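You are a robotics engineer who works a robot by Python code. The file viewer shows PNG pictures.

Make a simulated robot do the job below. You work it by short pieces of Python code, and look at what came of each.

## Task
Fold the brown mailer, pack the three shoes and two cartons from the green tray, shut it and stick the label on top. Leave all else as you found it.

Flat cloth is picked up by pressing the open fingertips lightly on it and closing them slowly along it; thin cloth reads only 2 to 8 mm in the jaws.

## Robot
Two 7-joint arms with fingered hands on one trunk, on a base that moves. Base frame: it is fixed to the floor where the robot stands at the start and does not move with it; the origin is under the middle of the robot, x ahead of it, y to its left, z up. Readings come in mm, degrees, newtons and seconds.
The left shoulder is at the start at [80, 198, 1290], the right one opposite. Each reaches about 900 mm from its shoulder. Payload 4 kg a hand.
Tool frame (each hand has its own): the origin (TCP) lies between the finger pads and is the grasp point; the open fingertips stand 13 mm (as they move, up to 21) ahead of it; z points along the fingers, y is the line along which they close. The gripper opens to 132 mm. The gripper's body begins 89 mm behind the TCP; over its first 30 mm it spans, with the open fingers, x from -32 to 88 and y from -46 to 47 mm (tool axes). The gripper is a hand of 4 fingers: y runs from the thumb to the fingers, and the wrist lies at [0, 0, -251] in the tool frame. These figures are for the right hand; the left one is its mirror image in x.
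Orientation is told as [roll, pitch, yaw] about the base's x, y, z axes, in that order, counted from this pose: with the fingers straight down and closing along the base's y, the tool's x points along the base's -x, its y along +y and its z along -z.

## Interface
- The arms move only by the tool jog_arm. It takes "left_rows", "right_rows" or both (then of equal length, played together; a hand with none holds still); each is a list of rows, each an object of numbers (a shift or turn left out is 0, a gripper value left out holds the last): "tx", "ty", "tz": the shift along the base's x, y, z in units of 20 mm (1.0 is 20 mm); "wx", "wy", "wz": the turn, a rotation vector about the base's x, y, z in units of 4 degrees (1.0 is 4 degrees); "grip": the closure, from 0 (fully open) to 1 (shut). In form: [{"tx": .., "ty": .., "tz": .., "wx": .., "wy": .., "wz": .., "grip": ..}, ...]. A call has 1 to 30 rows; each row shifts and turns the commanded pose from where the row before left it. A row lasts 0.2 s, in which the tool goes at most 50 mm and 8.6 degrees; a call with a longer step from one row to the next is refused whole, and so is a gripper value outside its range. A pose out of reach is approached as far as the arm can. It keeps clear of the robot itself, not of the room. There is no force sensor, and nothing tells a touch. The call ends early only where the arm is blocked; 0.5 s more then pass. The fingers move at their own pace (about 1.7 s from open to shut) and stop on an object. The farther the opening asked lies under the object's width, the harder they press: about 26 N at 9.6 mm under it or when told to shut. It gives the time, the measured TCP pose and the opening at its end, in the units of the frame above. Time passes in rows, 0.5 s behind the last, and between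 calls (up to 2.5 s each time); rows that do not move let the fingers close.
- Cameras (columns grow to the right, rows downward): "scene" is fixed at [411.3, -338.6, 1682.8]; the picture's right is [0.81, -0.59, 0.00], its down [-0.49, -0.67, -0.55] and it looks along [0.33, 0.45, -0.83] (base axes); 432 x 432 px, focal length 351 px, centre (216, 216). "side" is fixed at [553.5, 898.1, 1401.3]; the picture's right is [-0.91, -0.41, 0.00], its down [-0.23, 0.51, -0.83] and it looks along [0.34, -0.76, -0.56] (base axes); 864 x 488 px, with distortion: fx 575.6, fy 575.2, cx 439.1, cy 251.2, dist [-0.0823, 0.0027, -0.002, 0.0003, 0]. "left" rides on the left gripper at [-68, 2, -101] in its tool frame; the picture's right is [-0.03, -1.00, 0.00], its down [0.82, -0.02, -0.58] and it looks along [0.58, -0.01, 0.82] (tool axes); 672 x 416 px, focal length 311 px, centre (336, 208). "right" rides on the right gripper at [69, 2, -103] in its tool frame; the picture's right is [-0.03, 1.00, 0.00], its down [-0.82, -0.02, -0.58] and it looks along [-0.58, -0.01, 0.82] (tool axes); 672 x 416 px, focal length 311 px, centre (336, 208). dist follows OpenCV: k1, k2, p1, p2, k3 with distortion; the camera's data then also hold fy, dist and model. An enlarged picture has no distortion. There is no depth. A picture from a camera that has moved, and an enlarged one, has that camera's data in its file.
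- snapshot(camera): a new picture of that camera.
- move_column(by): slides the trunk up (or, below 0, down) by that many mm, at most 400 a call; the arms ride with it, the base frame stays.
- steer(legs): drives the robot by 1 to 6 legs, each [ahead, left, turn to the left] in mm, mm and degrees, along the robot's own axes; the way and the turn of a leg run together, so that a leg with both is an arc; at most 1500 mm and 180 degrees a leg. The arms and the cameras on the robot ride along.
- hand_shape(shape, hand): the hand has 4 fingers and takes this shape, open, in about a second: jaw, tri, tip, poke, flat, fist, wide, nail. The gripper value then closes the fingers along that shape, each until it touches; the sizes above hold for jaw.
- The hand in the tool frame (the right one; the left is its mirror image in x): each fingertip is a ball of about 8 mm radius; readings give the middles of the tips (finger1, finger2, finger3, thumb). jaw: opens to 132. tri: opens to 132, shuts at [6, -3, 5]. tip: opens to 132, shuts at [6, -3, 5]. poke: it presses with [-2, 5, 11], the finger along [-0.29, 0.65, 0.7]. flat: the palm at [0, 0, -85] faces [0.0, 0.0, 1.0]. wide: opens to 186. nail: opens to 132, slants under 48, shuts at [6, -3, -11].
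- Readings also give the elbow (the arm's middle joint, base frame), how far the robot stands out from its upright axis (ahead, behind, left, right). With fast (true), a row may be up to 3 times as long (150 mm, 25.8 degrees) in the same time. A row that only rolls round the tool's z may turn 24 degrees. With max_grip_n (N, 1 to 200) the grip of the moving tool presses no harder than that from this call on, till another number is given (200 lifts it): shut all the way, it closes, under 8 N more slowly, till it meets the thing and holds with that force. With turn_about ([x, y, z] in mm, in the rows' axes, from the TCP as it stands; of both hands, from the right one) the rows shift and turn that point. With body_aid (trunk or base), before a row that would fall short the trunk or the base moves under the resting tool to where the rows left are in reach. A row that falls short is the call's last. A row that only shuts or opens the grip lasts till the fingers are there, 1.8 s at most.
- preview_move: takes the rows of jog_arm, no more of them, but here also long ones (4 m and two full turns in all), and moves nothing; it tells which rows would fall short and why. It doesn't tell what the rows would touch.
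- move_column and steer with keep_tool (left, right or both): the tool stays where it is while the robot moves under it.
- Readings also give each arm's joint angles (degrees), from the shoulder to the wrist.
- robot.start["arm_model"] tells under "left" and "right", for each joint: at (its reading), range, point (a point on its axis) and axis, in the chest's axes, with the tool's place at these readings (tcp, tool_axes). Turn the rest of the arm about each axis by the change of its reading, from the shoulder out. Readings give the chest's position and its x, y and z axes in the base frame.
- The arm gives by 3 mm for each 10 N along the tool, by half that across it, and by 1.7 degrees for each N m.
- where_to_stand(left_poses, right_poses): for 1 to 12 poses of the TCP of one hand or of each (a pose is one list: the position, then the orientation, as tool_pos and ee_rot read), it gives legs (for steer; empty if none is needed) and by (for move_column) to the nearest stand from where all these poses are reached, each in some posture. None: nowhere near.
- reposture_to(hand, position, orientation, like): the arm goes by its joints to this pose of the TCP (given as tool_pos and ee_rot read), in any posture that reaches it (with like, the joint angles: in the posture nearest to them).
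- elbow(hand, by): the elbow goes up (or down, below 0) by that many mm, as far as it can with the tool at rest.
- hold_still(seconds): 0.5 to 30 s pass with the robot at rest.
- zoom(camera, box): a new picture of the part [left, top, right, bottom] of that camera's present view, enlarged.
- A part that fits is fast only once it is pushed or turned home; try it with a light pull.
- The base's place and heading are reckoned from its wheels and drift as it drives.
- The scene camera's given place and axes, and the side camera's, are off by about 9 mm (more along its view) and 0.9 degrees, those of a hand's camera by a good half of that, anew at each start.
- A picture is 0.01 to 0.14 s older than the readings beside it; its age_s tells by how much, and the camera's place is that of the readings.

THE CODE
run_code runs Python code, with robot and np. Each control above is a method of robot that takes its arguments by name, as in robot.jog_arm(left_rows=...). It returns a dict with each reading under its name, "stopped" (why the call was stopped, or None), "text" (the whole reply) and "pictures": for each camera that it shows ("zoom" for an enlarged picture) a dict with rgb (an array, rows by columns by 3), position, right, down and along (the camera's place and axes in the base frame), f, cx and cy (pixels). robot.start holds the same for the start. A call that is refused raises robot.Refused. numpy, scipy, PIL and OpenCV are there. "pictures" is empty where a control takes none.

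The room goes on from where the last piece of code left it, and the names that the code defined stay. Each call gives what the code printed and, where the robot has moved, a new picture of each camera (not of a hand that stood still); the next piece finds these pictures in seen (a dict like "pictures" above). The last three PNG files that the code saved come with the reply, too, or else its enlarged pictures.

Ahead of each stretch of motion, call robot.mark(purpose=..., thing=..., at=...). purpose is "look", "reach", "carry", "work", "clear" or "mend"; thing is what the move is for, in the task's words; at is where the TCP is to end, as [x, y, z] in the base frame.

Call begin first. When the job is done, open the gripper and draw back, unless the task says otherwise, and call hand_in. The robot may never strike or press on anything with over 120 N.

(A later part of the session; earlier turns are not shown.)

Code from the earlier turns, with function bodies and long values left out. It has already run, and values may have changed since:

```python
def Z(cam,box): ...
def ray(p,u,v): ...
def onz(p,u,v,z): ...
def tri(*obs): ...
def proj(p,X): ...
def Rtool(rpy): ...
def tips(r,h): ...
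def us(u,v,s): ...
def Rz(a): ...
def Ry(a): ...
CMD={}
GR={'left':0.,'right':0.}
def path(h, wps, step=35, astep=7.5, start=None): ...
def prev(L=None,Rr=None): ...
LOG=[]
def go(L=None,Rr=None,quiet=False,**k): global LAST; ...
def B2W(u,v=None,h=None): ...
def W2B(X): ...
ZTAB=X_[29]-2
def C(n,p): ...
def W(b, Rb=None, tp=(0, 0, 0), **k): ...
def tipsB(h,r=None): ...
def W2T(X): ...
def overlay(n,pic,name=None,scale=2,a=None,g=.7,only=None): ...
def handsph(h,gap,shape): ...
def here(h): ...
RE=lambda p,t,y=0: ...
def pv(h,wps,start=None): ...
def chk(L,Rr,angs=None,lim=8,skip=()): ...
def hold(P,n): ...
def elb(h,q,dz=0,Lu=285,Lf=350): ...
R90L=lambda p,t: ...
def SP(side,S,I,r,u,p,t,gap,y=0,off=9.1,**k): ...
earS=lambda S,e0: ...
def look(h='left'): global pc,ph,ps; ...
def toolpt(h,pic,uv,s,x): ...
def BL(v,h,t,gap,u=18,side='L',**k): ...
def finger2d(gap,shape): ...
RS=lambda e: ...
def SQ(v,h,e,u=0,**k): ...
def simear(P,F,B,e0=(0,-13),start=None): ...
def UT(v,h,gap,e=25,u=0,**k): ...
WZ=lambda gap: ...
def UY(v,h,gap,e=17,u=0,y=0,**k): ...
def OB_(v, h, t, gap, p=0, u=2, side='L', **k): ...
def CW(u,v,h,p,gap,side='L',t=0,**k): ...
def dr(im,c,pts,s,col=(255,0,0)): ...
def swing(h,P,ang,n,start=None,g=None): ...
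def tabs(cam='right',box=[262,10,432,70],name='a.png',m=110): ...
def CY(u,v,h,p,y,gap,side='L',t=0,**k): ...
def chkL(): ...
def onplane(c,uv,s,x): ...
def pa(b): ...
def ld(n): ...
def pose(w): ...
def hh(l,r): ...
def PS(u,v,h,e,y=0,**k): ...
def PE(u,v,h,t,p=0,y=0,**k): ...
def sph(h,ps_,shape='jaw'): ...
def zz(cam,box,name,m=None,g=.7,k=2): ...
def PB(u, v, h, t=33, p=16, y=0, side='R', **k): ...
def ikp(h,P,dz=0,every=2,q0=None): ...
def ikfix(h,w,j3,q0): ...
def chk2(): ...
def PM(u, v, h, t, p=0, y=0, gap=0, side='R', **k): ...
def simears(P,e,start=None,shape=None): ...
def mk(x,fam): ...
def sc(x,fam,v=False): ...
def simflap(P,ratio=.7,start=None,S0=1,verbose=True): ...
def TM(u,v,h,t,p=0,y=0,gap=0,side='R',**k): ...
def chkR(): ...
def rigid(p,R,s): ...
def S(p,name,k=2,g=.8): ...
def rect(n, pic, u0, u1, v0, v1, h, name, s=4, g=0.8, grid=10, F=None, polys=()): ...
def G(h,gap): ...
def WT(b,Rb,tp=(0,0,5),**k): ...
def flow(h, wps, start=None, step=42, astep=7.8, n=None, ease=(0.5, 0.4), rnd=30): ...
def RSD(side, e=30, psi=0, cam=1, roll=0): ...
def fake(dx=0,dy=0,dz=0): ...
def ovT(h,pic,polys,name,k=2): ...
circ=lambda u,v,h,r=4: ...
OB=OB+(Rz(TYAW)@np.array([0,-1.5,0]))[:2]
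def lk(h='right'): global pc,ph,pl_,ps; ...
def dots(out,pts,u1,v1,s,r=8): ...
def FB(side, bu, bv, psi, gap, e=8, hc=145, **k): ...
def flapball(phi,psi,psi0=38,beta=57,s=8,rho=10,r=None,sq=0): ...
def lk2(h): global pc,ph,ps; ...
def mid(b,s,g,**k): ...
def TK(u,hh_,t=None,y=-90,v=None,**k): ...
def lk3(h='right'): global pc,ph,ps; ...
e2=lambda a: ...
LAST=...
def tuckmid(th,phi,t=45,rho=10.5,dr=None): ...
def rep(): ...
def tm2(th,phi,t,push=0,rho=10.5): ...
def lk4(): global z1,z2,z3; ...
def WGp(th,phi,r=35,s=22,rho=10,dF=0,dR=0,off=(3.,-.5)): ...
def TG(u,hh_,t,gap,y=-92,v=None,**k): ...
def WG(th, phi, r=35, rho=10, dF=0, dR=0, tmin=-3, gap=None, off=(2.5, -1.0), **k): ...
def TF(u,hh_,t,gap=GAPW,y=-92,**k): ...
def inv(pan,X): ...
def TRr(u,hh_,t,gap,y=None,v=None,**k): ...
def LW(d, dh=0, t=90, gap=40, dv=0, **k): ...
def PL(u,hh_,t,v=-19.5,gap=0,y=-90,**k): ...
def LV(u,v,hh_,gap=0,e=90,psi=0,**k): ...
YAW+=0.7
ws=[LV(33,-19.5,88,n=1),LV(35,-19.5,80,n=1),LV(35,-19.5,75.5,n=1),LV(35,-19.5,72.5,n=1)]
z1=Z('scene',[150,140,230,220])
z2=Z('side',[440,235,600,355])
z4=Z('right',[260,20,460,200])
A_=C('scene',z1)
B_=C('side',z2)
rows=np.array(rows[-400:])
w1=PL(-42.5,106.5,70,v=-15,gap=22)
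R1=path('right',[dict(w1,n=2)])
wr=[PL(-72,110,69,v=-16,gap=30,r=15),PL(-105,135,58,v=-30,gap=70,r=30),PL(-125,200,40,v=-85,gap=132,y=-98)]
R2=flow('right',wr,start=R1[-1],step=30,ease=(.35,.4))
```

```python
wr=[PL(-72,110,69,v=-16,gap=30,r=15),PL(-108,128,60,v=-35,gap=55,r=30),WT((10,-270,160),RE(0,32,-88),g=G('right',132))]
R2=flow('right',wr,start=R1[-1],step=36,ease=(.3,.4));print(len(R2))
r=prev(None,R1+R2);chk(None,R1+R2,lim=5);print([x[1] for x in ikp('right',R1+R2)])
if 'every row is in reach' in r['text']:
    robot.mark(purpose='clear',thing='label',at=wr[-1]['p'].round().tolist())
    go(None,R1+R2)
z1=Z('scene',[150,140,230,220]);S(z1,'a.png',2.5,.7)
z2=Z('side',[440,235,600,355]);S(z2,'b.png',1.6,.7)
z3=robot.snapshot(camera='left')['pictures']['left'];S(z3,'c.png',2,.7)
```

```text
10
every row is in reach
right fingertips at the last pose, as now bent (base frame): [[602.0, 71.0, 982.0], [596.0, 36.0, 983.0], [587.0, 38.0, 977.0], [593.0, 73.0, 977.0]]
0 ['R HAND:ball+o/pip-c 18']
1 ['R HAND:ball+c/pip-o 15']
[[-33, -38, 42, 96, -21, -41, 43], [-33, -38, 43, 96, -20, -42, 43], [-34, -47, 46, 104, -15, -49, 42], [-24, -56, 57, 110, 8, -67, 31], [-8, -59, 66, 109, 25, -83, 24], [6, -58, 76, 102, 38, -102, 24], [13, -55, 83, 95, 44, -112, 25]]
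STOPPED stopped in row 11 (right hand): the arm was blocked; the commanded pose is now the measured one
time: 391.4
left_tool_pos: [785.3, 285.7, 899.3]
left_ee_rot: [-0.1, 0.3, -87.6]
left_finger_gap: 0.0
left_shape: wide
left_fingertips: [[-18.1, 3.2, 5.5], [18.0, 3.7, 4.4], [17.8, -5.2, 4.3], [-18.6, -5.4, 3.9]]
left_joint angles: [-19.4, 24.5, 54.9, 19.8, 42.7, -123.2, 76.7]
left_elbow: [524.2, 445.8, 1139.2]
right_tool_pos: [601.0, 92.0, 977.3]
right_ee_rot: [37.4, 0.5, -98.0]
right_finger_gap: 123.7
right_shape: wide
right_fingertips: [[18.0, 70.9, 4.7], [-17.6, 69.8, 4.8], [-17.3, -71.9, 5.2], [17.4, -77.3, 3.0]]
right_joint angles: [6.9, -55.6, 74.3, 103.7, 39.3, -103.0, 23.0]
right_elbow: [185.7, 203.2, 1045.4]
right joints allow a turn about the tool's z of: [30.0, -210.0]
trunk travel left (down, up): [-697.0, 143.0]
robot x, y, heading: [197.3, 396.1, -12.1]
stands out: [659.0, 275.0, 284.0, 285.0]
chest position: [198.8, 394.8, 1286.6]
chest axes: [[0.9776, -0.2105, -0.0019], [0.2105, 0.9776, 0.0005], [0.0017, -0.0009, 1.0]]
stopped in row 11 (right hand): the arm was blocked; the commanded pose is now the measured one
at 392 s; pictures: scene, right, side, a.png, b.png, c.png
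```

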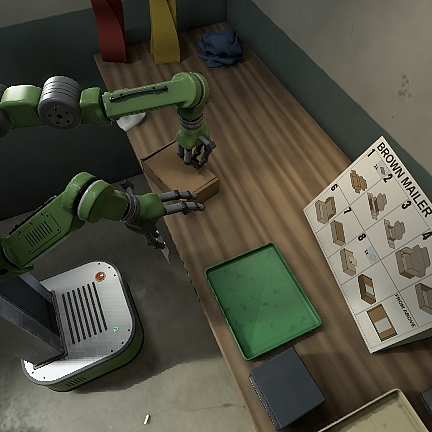

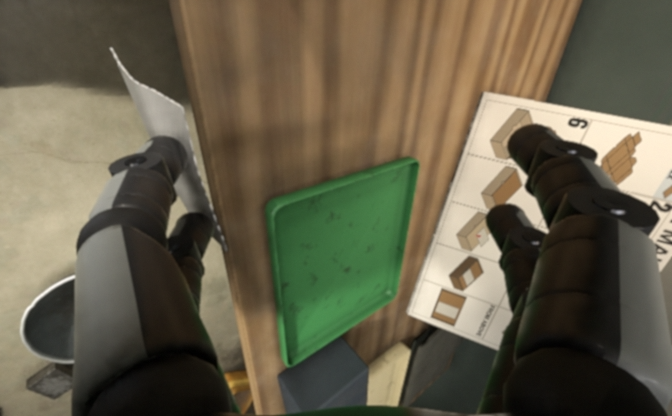

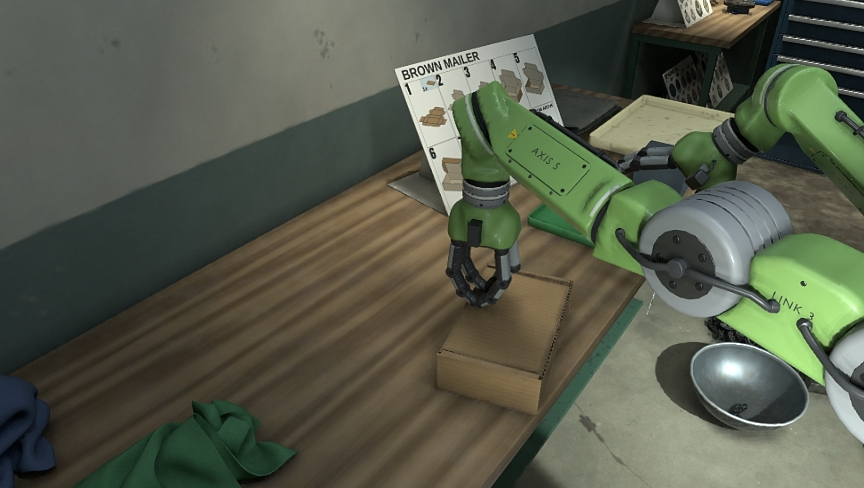

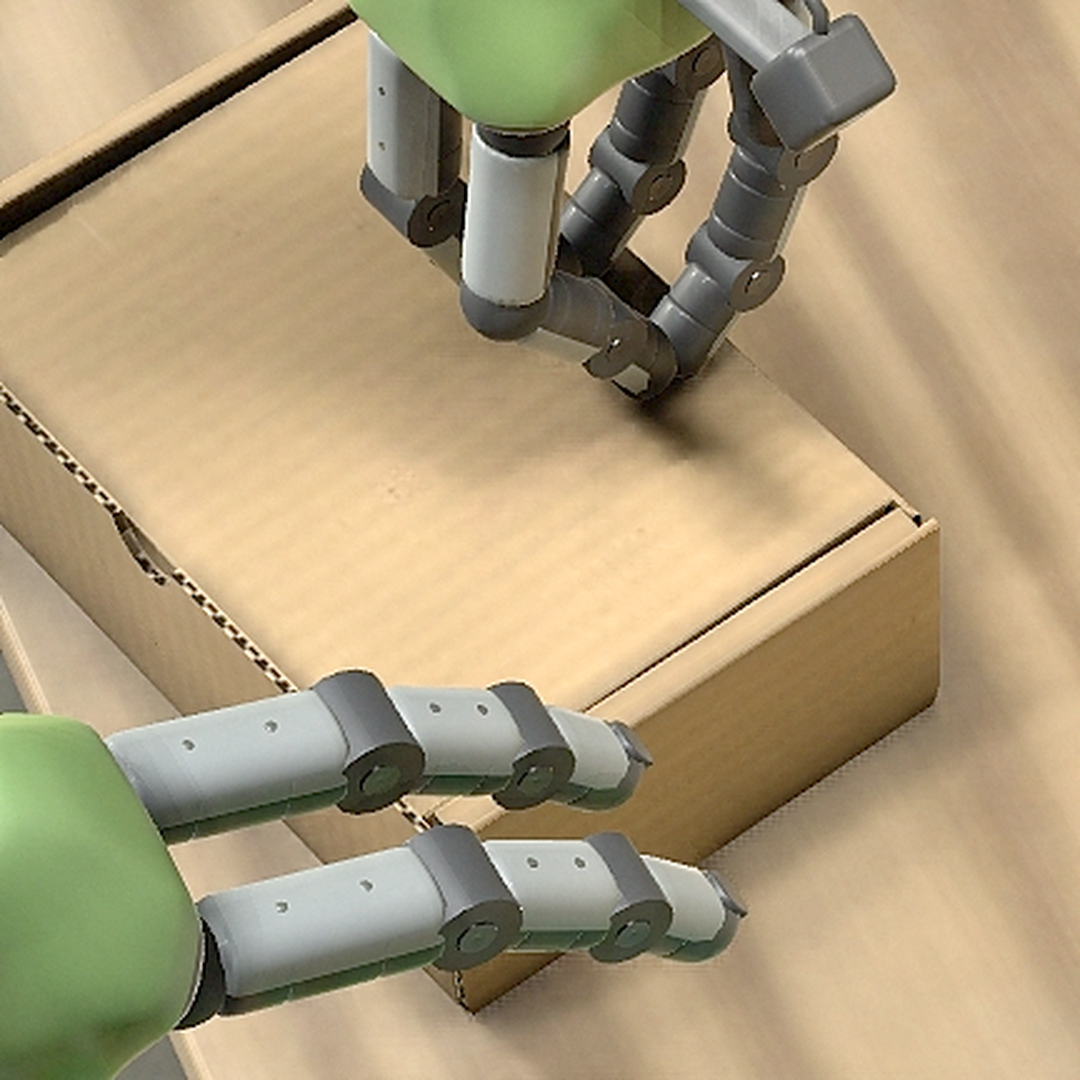

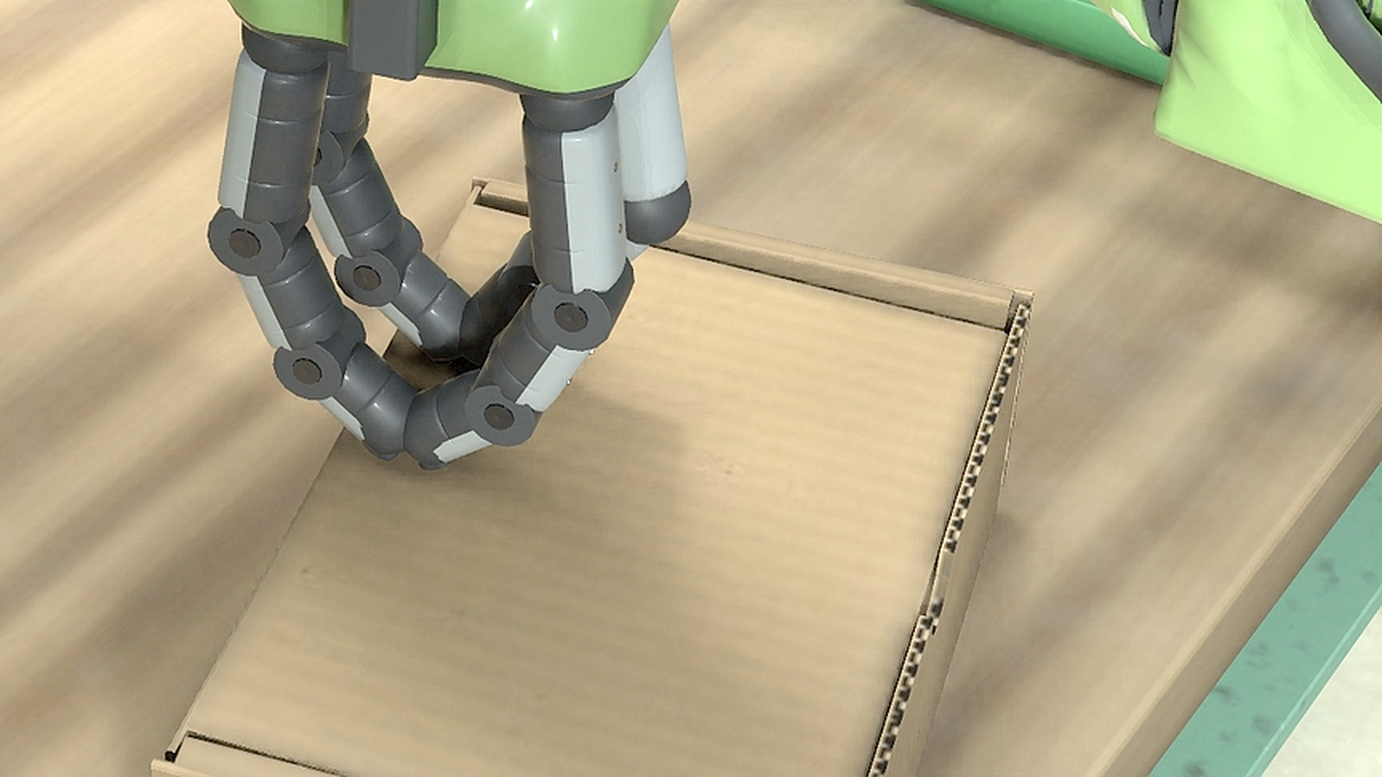

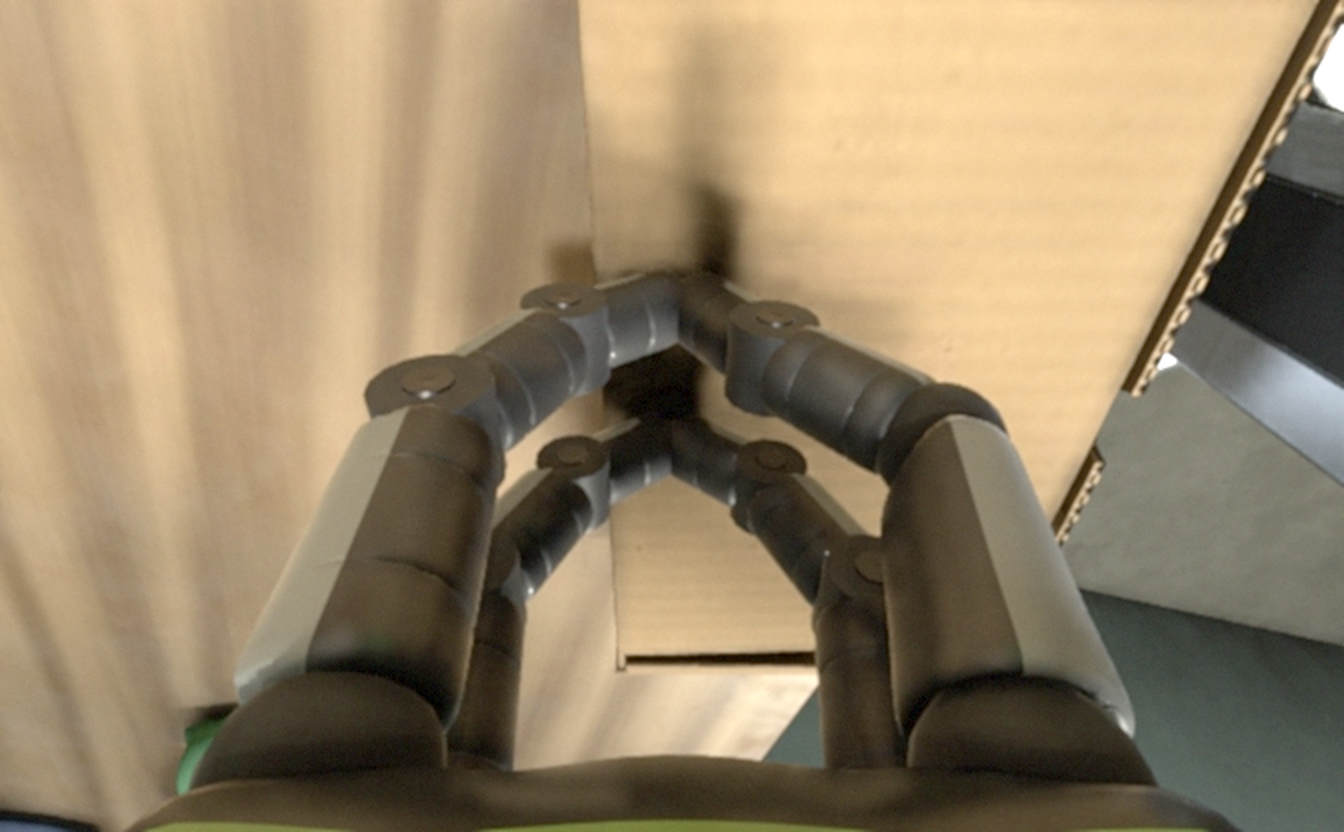

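```python
a=Z('scene',[130,205,200,275]);S(a,'a.png',2.4,.6)
b=Z('right',[80,30,280,290]);S(b,'b.png',2,.7)
c=Z('side',[610,230,720,340]);S(c,'c.png',1.8,.7)
print(W2T(tips(LAST,'right')),W2T(np.array(LAST['right_elbow'])),GR,[CMD[k][0] for k in CMD])
```

```text
[[  68.2 -210.   197. ]
 [  70.3 -245.5  195.9]
 [ -41.7 -253.7  109.5]
 [ -50.2 -219.5  108.3]] [-418.9 -215.2  225.6] {'left': 1.0, 'right': np.float64(0.29032258064516125)} [array([787.1, 286. , 897.3]), array([601. ,  92. , 977.3])]
at 392 s; pictures: a.png, b.png, c.png
```

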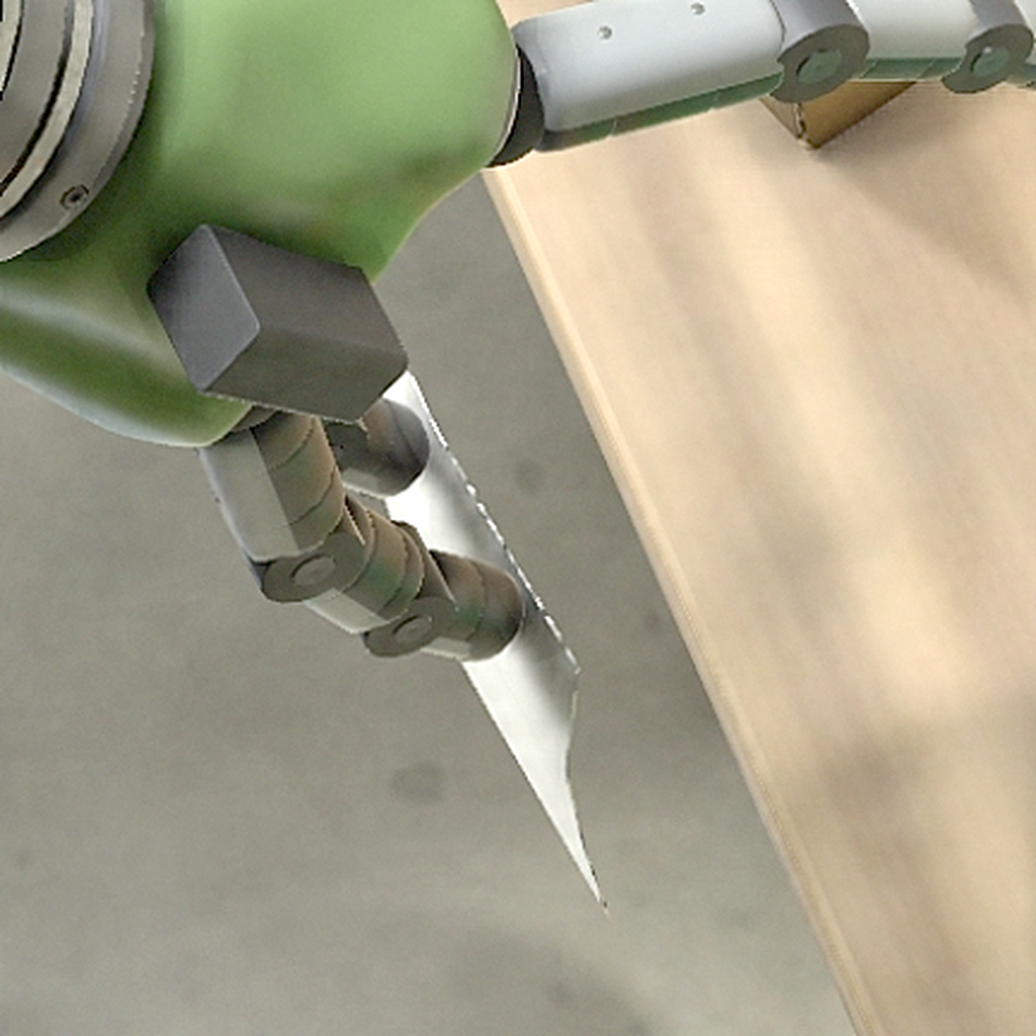

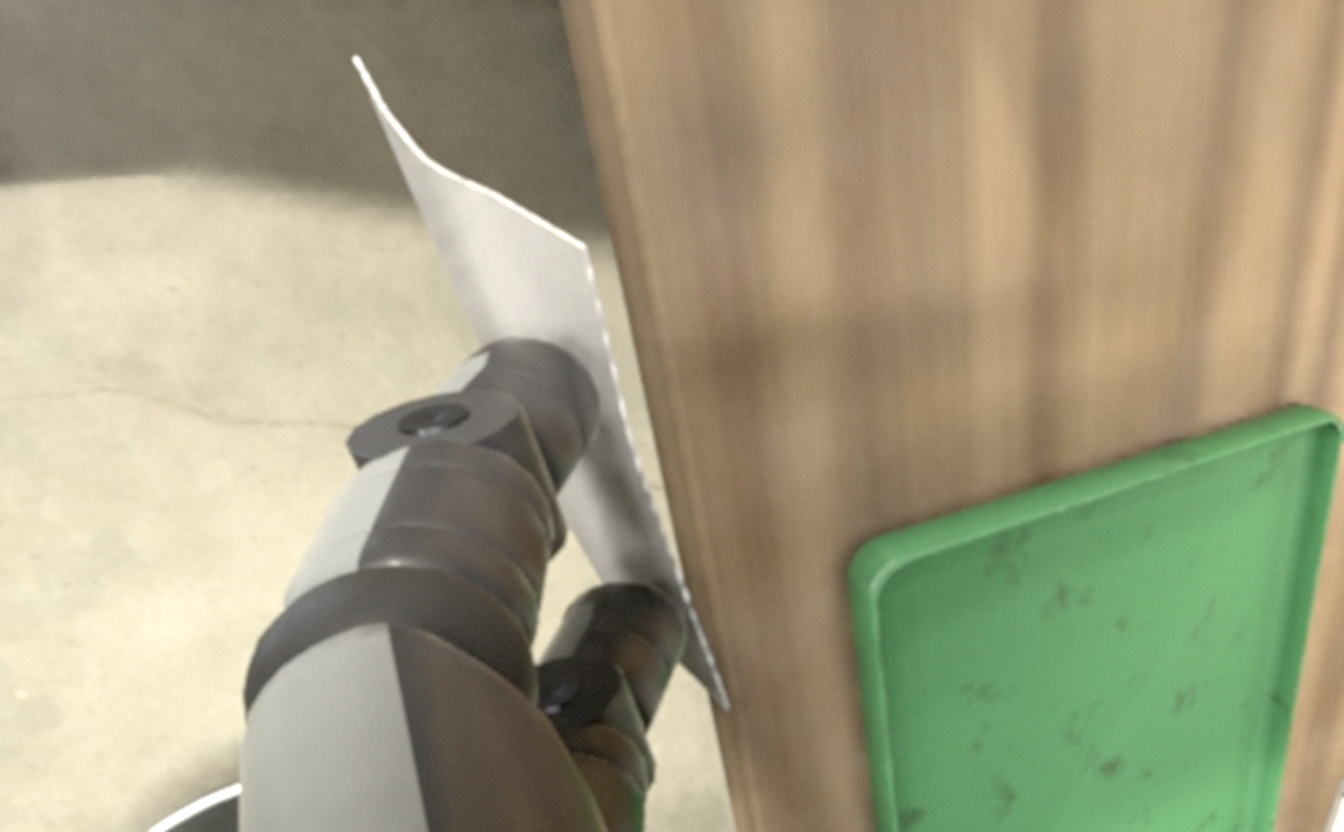

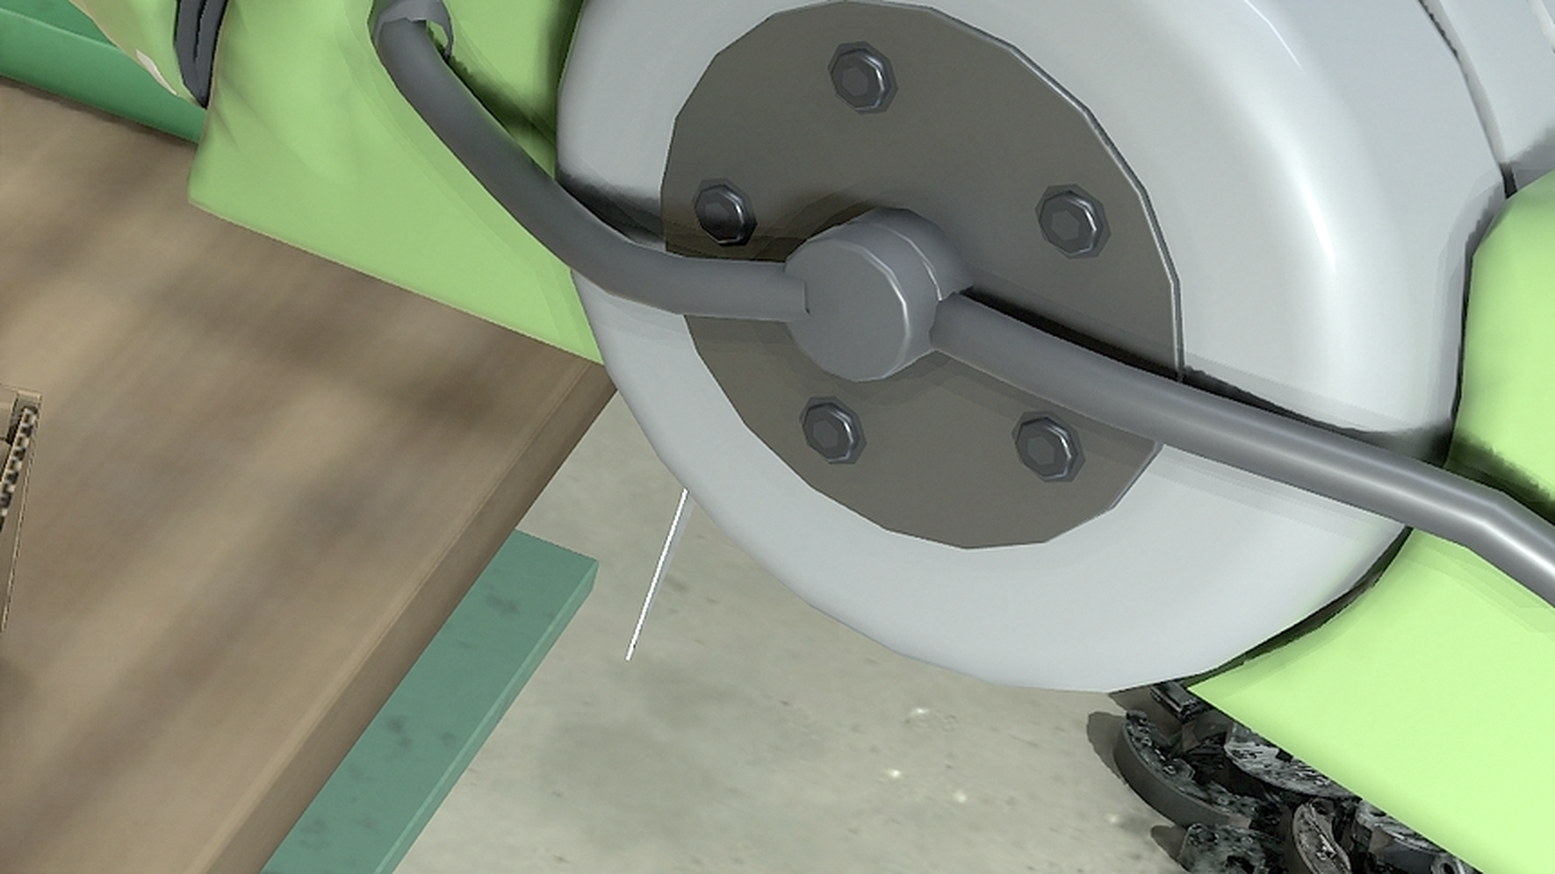

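```python
r=robot.snapshot(camera='right');print(r['text'])
a=Z('right',[130,115,220,200]);S(a,'a.png',1.8,.55)
b=Z('right',[160,190,240,265]);S(b,'b.png',1.8,.55)
c=Z('scene',[150,225,180,260]);S(c,'c.png',2.4,.55)
```

```text
taken
at 392 s; pictures: a.png, b.png, c.png
```

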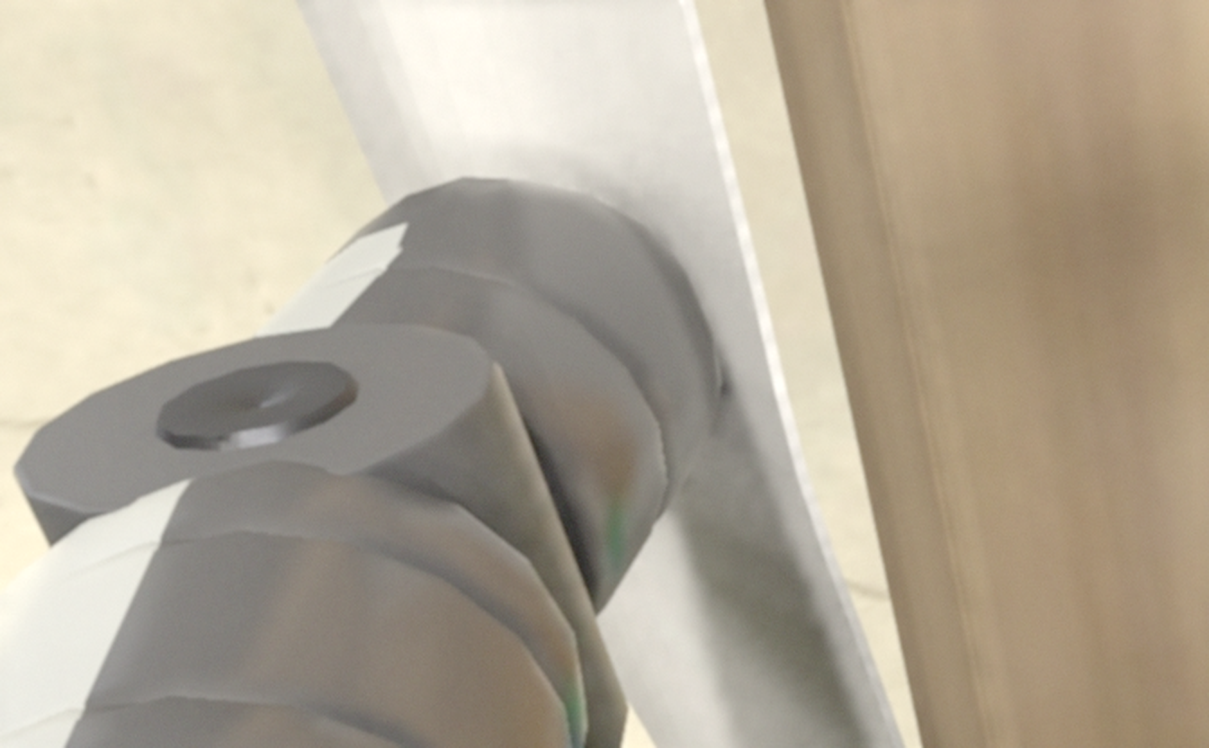

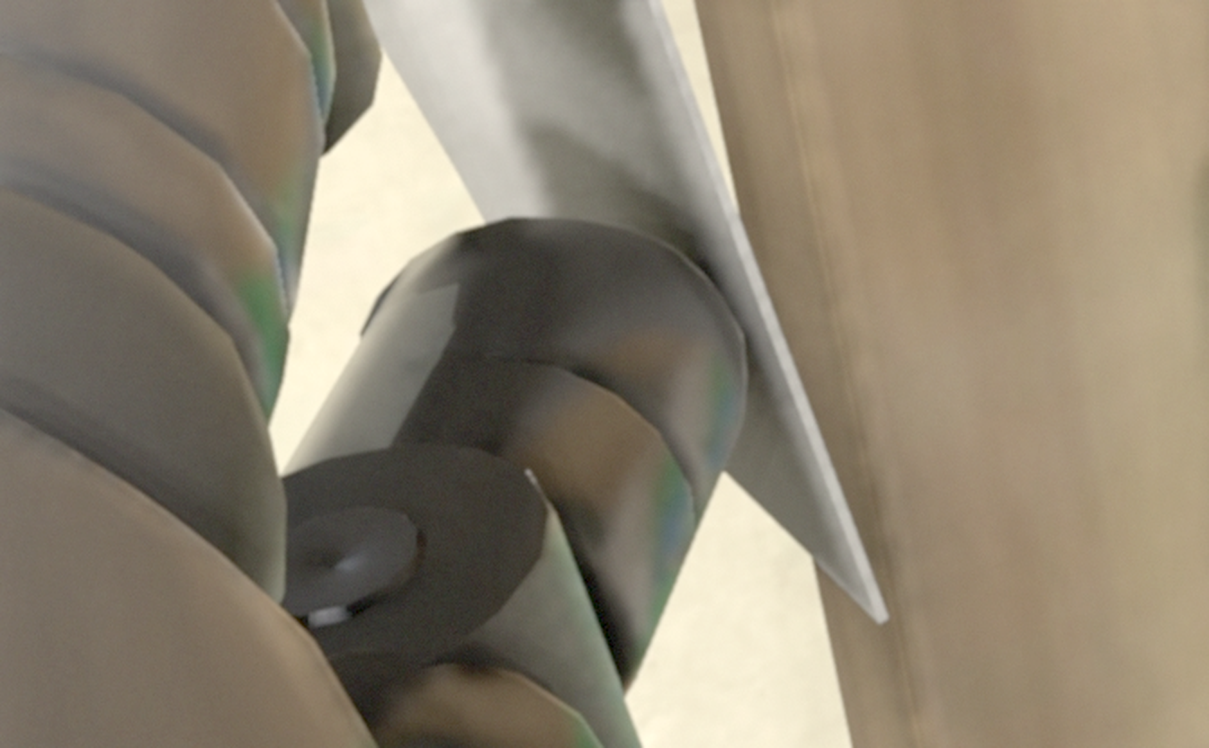

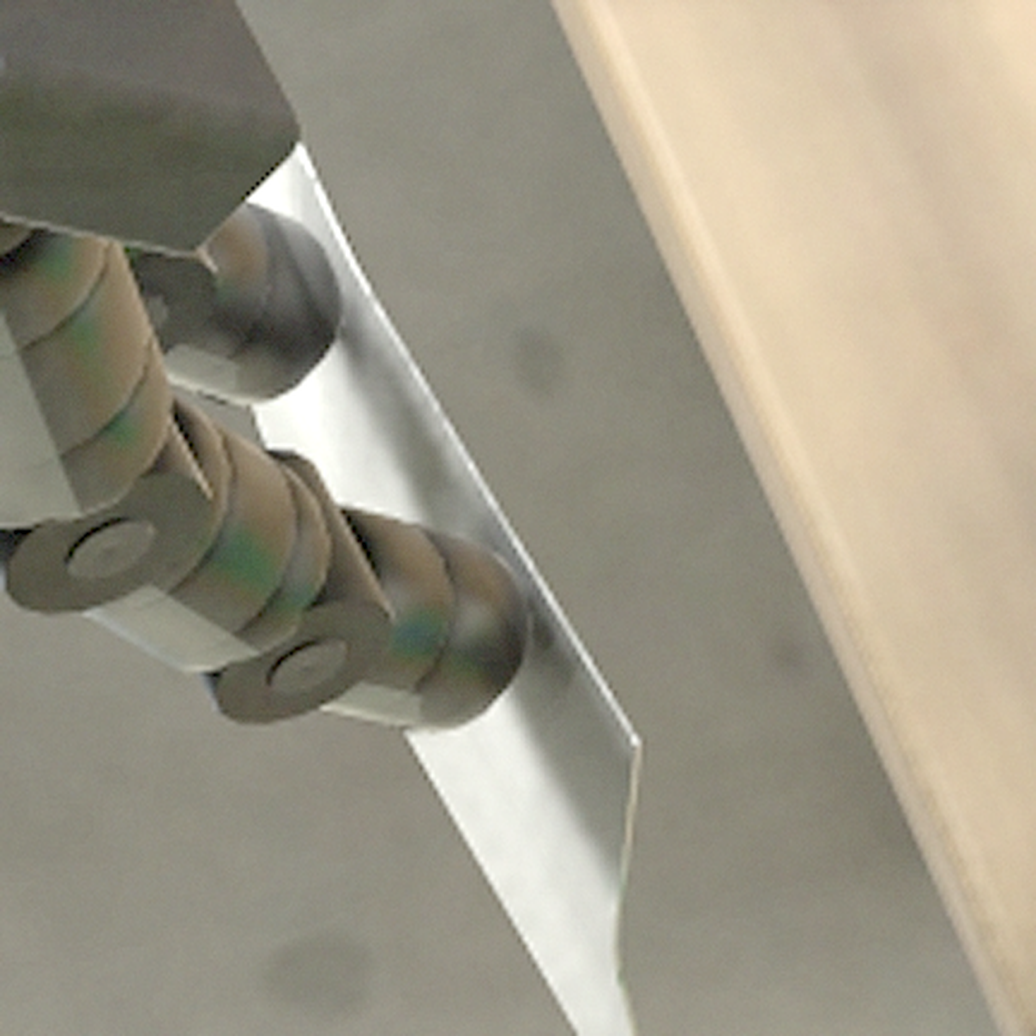

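```python
a=Z('scene',[130,205,200,275]);b=Z('right',[80,30,280,290]);c=Z('side',[610,230,720,340])
A_=C('scene',a);B_=C('right',b);S_=C('side',c)
pm=np.array(LAST['right_tool_pos']);Rm=Rtool(LAST['right_ee_rot'])
def tl(X): return (Rm.T@(X-pm)).round(1)
P={}
for k,ob in {'topL':((A_,*us(408,372,2.4)),(B_,*us(585,245,2))),'topR':((A_,*us(580,670,2.4)),(B_,*us(727,707,2))),'farL':((S_,*us(628,658,1.8)),(B_,*us(355,57,2)))}.items():
    X,e=tri(*ob);P[k]=X;print(k,W2T(X).round(1),np.round(e,1),'tool',tl(X))
wv=P['topL']-P['topR'];print(np.linalg.norm(wv));wv/=np.linalg.norm(wv)
def onpl(cam,px,X0):
    o,d=ray(cam,*px);return o+d*((X0-o)@wv)/(d@wv)
for k,cam,px,X0 in[('kinkL',B_,us(478,184,2),P['topL']),('kink2L',B_,us(425,158,2),P['topL']),('farL',B_,us(355,57,2),P['topL']),('kinkR',A_,us(570,770,2.4),P['topR']),('farR',A_,us(607,915,2.4),P['topR'])]:
    X=onpl(cam,px,X0);print(k,W2T(X).round(1),'tool',tl(X),'dist',np.linalg.norm(X-X0).round(1))
print(((proj(B_,tips(LAST,'right'))+.5)*2).round(),((proj(A_,tips(LAST,'right'))+.5)*2.4).round())
print(robot.preview_move(right_rows=[{'tx':0}])['text'])
```

```text
topL [ -33.9 -201.2  105.6] [0.6 0.6] tool [ 34.3 -64.9  16. ]
topR [ -28.4 -271.2  111.6] [0.7 0.7] tool [-35.9 -61.1  10.6]
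farL [ -41.8 -187.8    3.9] [0.6 0.6] tool [  47.4 -132.1   92.8]
70.504774626751
kinkL [ -30.2 -208.6   15.8] tool [  25.8 -117.    89.1] dist 90.2
kink2L [ -28.8 -215.3  -63.6] tool [  18.3 -164.5  152.8] dist 169.9
farL [-539.5  259.1 5935. ] tool [  585.3  3102.5 -4894.5] dist 5869.4
kinkR [ -34.  -273.9   85.7] tool [-38.3 -81.4  27.6] dist 26.6
farR [ -35.  -278.    38.3] tool [ -42.8 -111.3   64.4] dist 73.9
[[1713.  374.]
 [1620.  611.]
 [ 616.  636.]
 [ 480.  424.]] [[ 947. -111.]
 [1046.   54.]
 [ 466.  623.]
 [ 353.  482.]]
every row is in reach
right fingertips at the last pose, as now bent (base frame): [[663.0, 103.0, 1016.0], [657.0, 67.0, 1016.0], [546.0, 84.0, 929.0], [550.0, 119.0, 928.0]]
at 392 s; pictures: scene, side, 971_zoom.png, 972_zoom.png, 973_zoom.png
```

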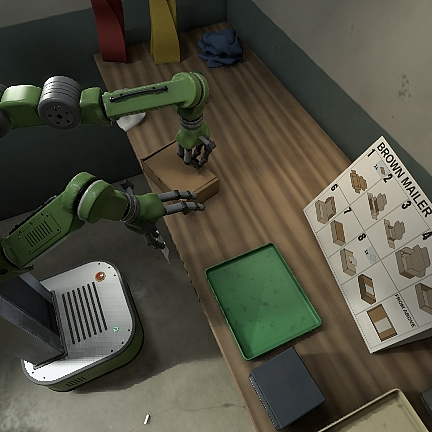

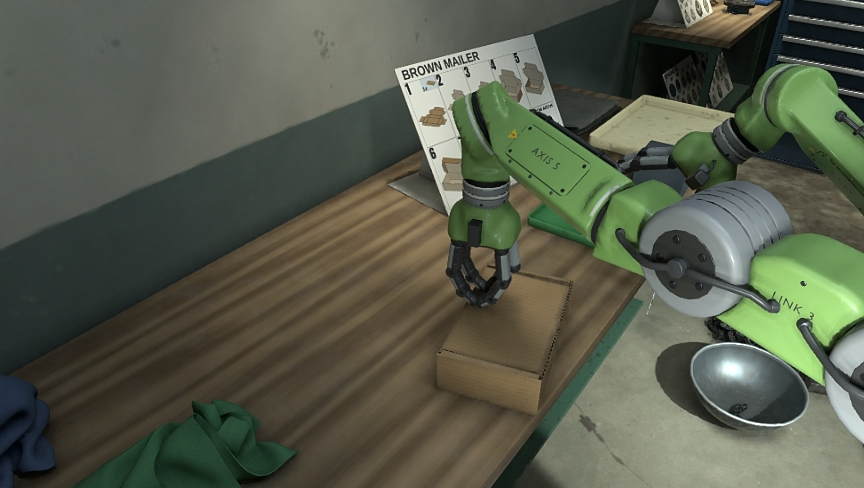

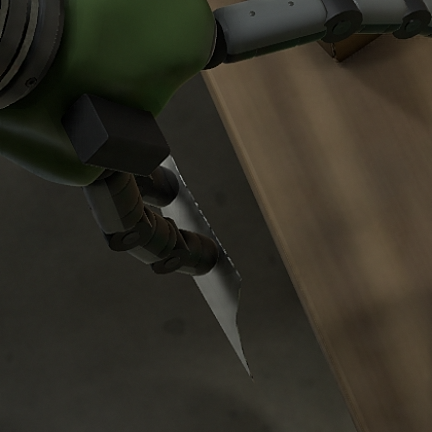

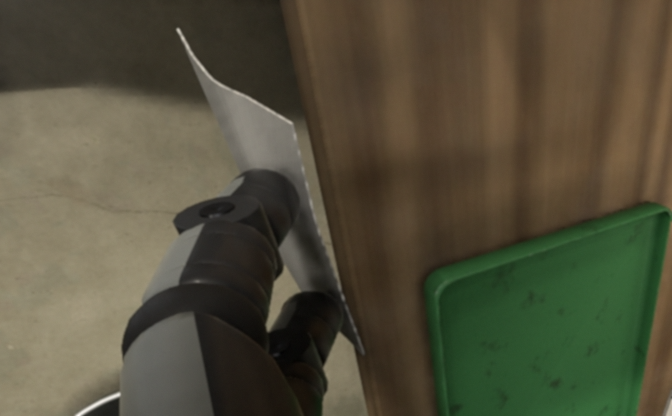

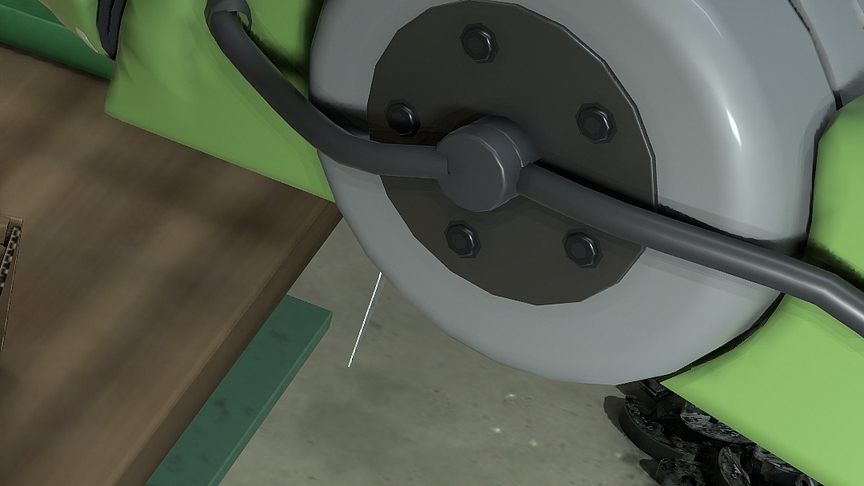

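```python
z1=Z('scene',[150,140,230,220]);z2=Z('side',[425,245,595,420])
OB0,YAW0=OB.copy(),YAW
OB=B2W((-16,0,0))[:2]
overlay('scene',z1,'a.png',2.5,g=.6);overlay('side',z2,'b.png',1.8,g=.6)
def LQ(u,v,hh_,gap=0,yaw=90,e=90,lean=0,**k): return W((u,v,hh_),Ry(lean)@Rz(yaw)@RSD('L',e,0),(0,0,5),g=G('left',gap),**k)
for yw in(90,-90):
    P_=path('left',[LV(45,0,125),LQ(30,30,130,0,yw/2),LQ(18,-19.5,75,0,yw)]);print(yw,ikp('left',P_)[-1],'camera at',W2B(P_[-1][0]+P_[-1][1]@[-68,2,-101]).round())
    print(pv('left',[LV(45,0,125),LQ(30,30,130,0,yw/2),LQ(18,-19.5,75,0,yw)]))
```

```text
90 (14, [-21, 16, 74, 5, 39, -117, 165]) camera at [ 86. -18. 181.]
every row is in reach
-90 (14, [-21, 18, 49, 40, 52, -137, -2]) camera at [-50. -22. 181.]
every row is in reach
at 392 s; pictures: scene, side, a.png, b.png
```

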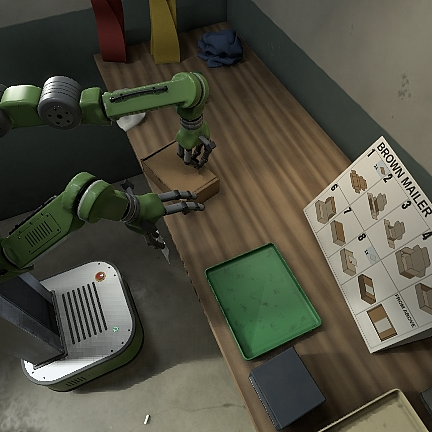

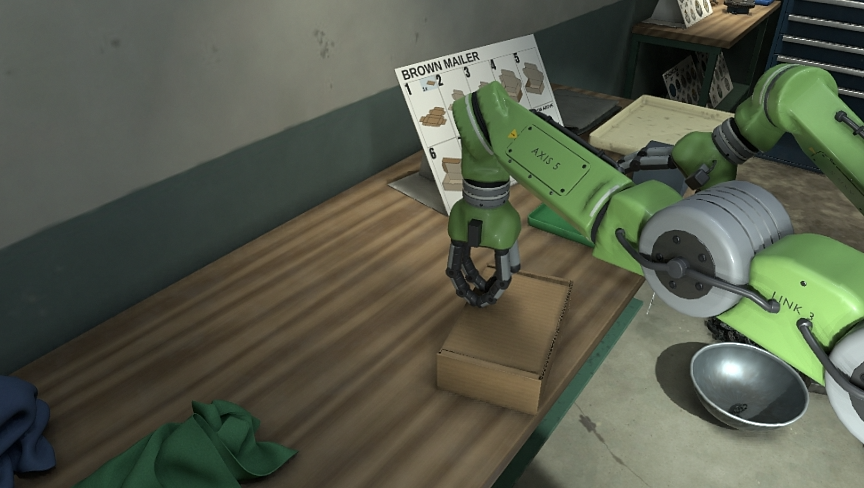

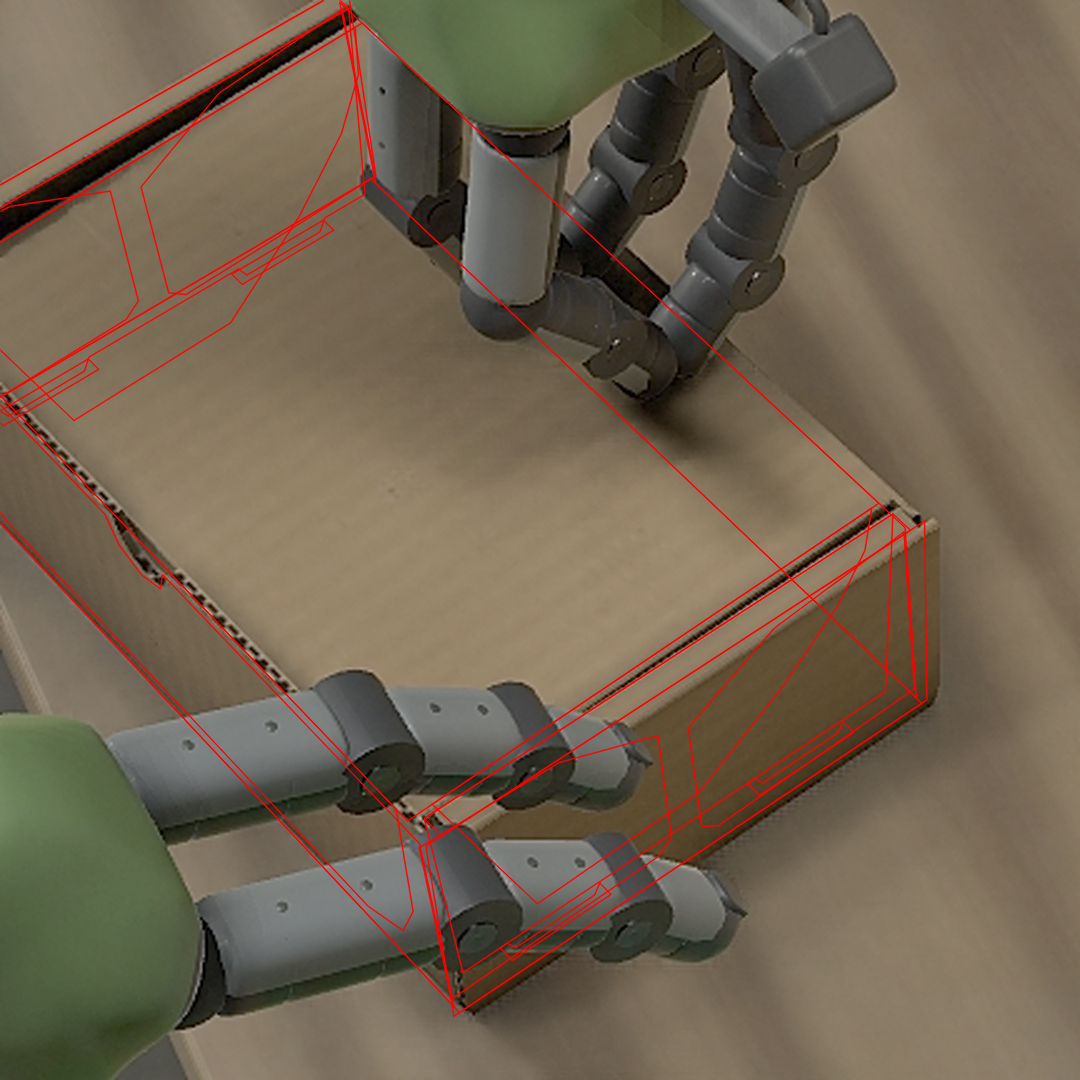

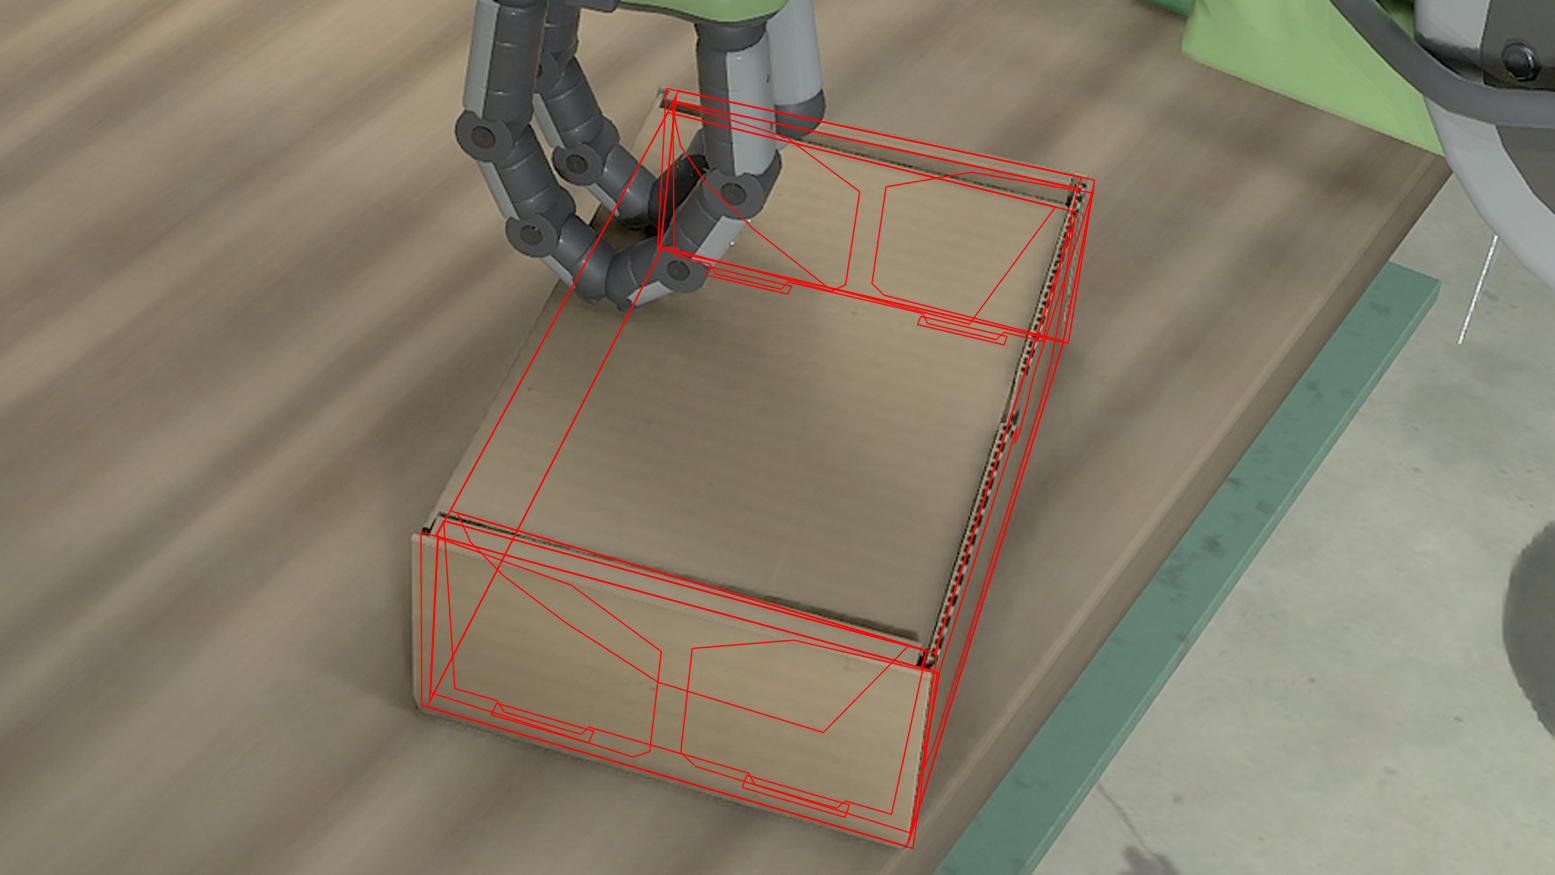

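```python
OB=B2W((2,0,0))[:2];print(W2T(B2W((0,0,0))),W2T(B2W((-67.5,108,0))))
for gp in(0,10,20,40,70,132):
    X,r_,nm=handsph('right',gp,'wide');print(gp,{n:X[i].round(0).tolist() for i,n in enumerate(nm) if n.endswith('-c')})
```

```text
[97.2  3.5 -0. ] [ 3.5 89.8 -0. ]
0 {'ball-c': [18.0, -8.0, 5.0], 'dist-c': [18.0, -14.0, -4.0], 'dip-c': [18.0, -20.0, -14.0], 'mid-c': [18.0, -32.0, -32.0], 'pip-c': [18.0, -38.0, -41.0], 'prox-c': [18.0, -35.0, -78.0], 'mcp-c': [18.0, -33.0, -97.0]}
10 {'ball-c': [18.0, -13.0, 5.0], 'dist-c': [18.0, -19.0, -4.0], 'dip-c': [18.0, -24.0, -14.0], 'mid-c': [18.0, -36.0, -32.0], 'pip-c': [18.0, -42.0, -42.0], 'prox-c': [18.0, -36.0, -79.0], 'mcp-c': [18.0, -33.0, -97.0]}
20 {'ball-c': [18.0, -18.0, 5.0], 'dist-c': [18.0, -23.0, -5.0], 'dip-c': [18.0, -28.0, -14.0], 'mid-c': [18.0, -39.0, -33.0], 'pip-c': [18.0, -45.0, -42.0], 'prox-c': [18.0, -37.0, -79.0], 'mcp-c': [18.0, -33.0, -97.0]}
40 {'ball-c': [18.0, -28.0, 5.0], 'dist-c': [18.0, -32.0, -5.0], 'dip-c': [18.0, -36.0, -15.0], 'mid-c': [18.0, -46.0, -34.0], 'pip-c': [18.0, -51.0, -44.0], 'prox-c': [18.0, -39.0, -79.0], 'mcp-c': [18.0, -33.0, -97.0]}
70 {'ball-c': [18.0, -43.0, 5.0], 'dist-c': [18.0, -45.0, -5.0], 'dip-c': [18.0, -47.0, -16.0], 'mid-c': [18.0, -54.0, -37.0], 'pip-c': [18.0, -58.0, -47.0], 'prox-c': [18.0, -41.0, -80.0], 'mcp-c': [18.0, -33.0, -97.0]}
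132 {'ball-c': [18.0, -74.0, 5.0], 'dist-c': [18.0, -74.0, -6.0], 'dip-c': [18.0, -74.0, -17.0], 'mid-c': [18.0, -64.0, -37.0], 'pip-c': [18.0, -59.0, -47.0], 'prox-c': [18.0, -42.0, -80.0], 'mcp-c': [18.0, -33.0, -97.0]}
at 392 s; pictures: none, as the robot has not moved
```

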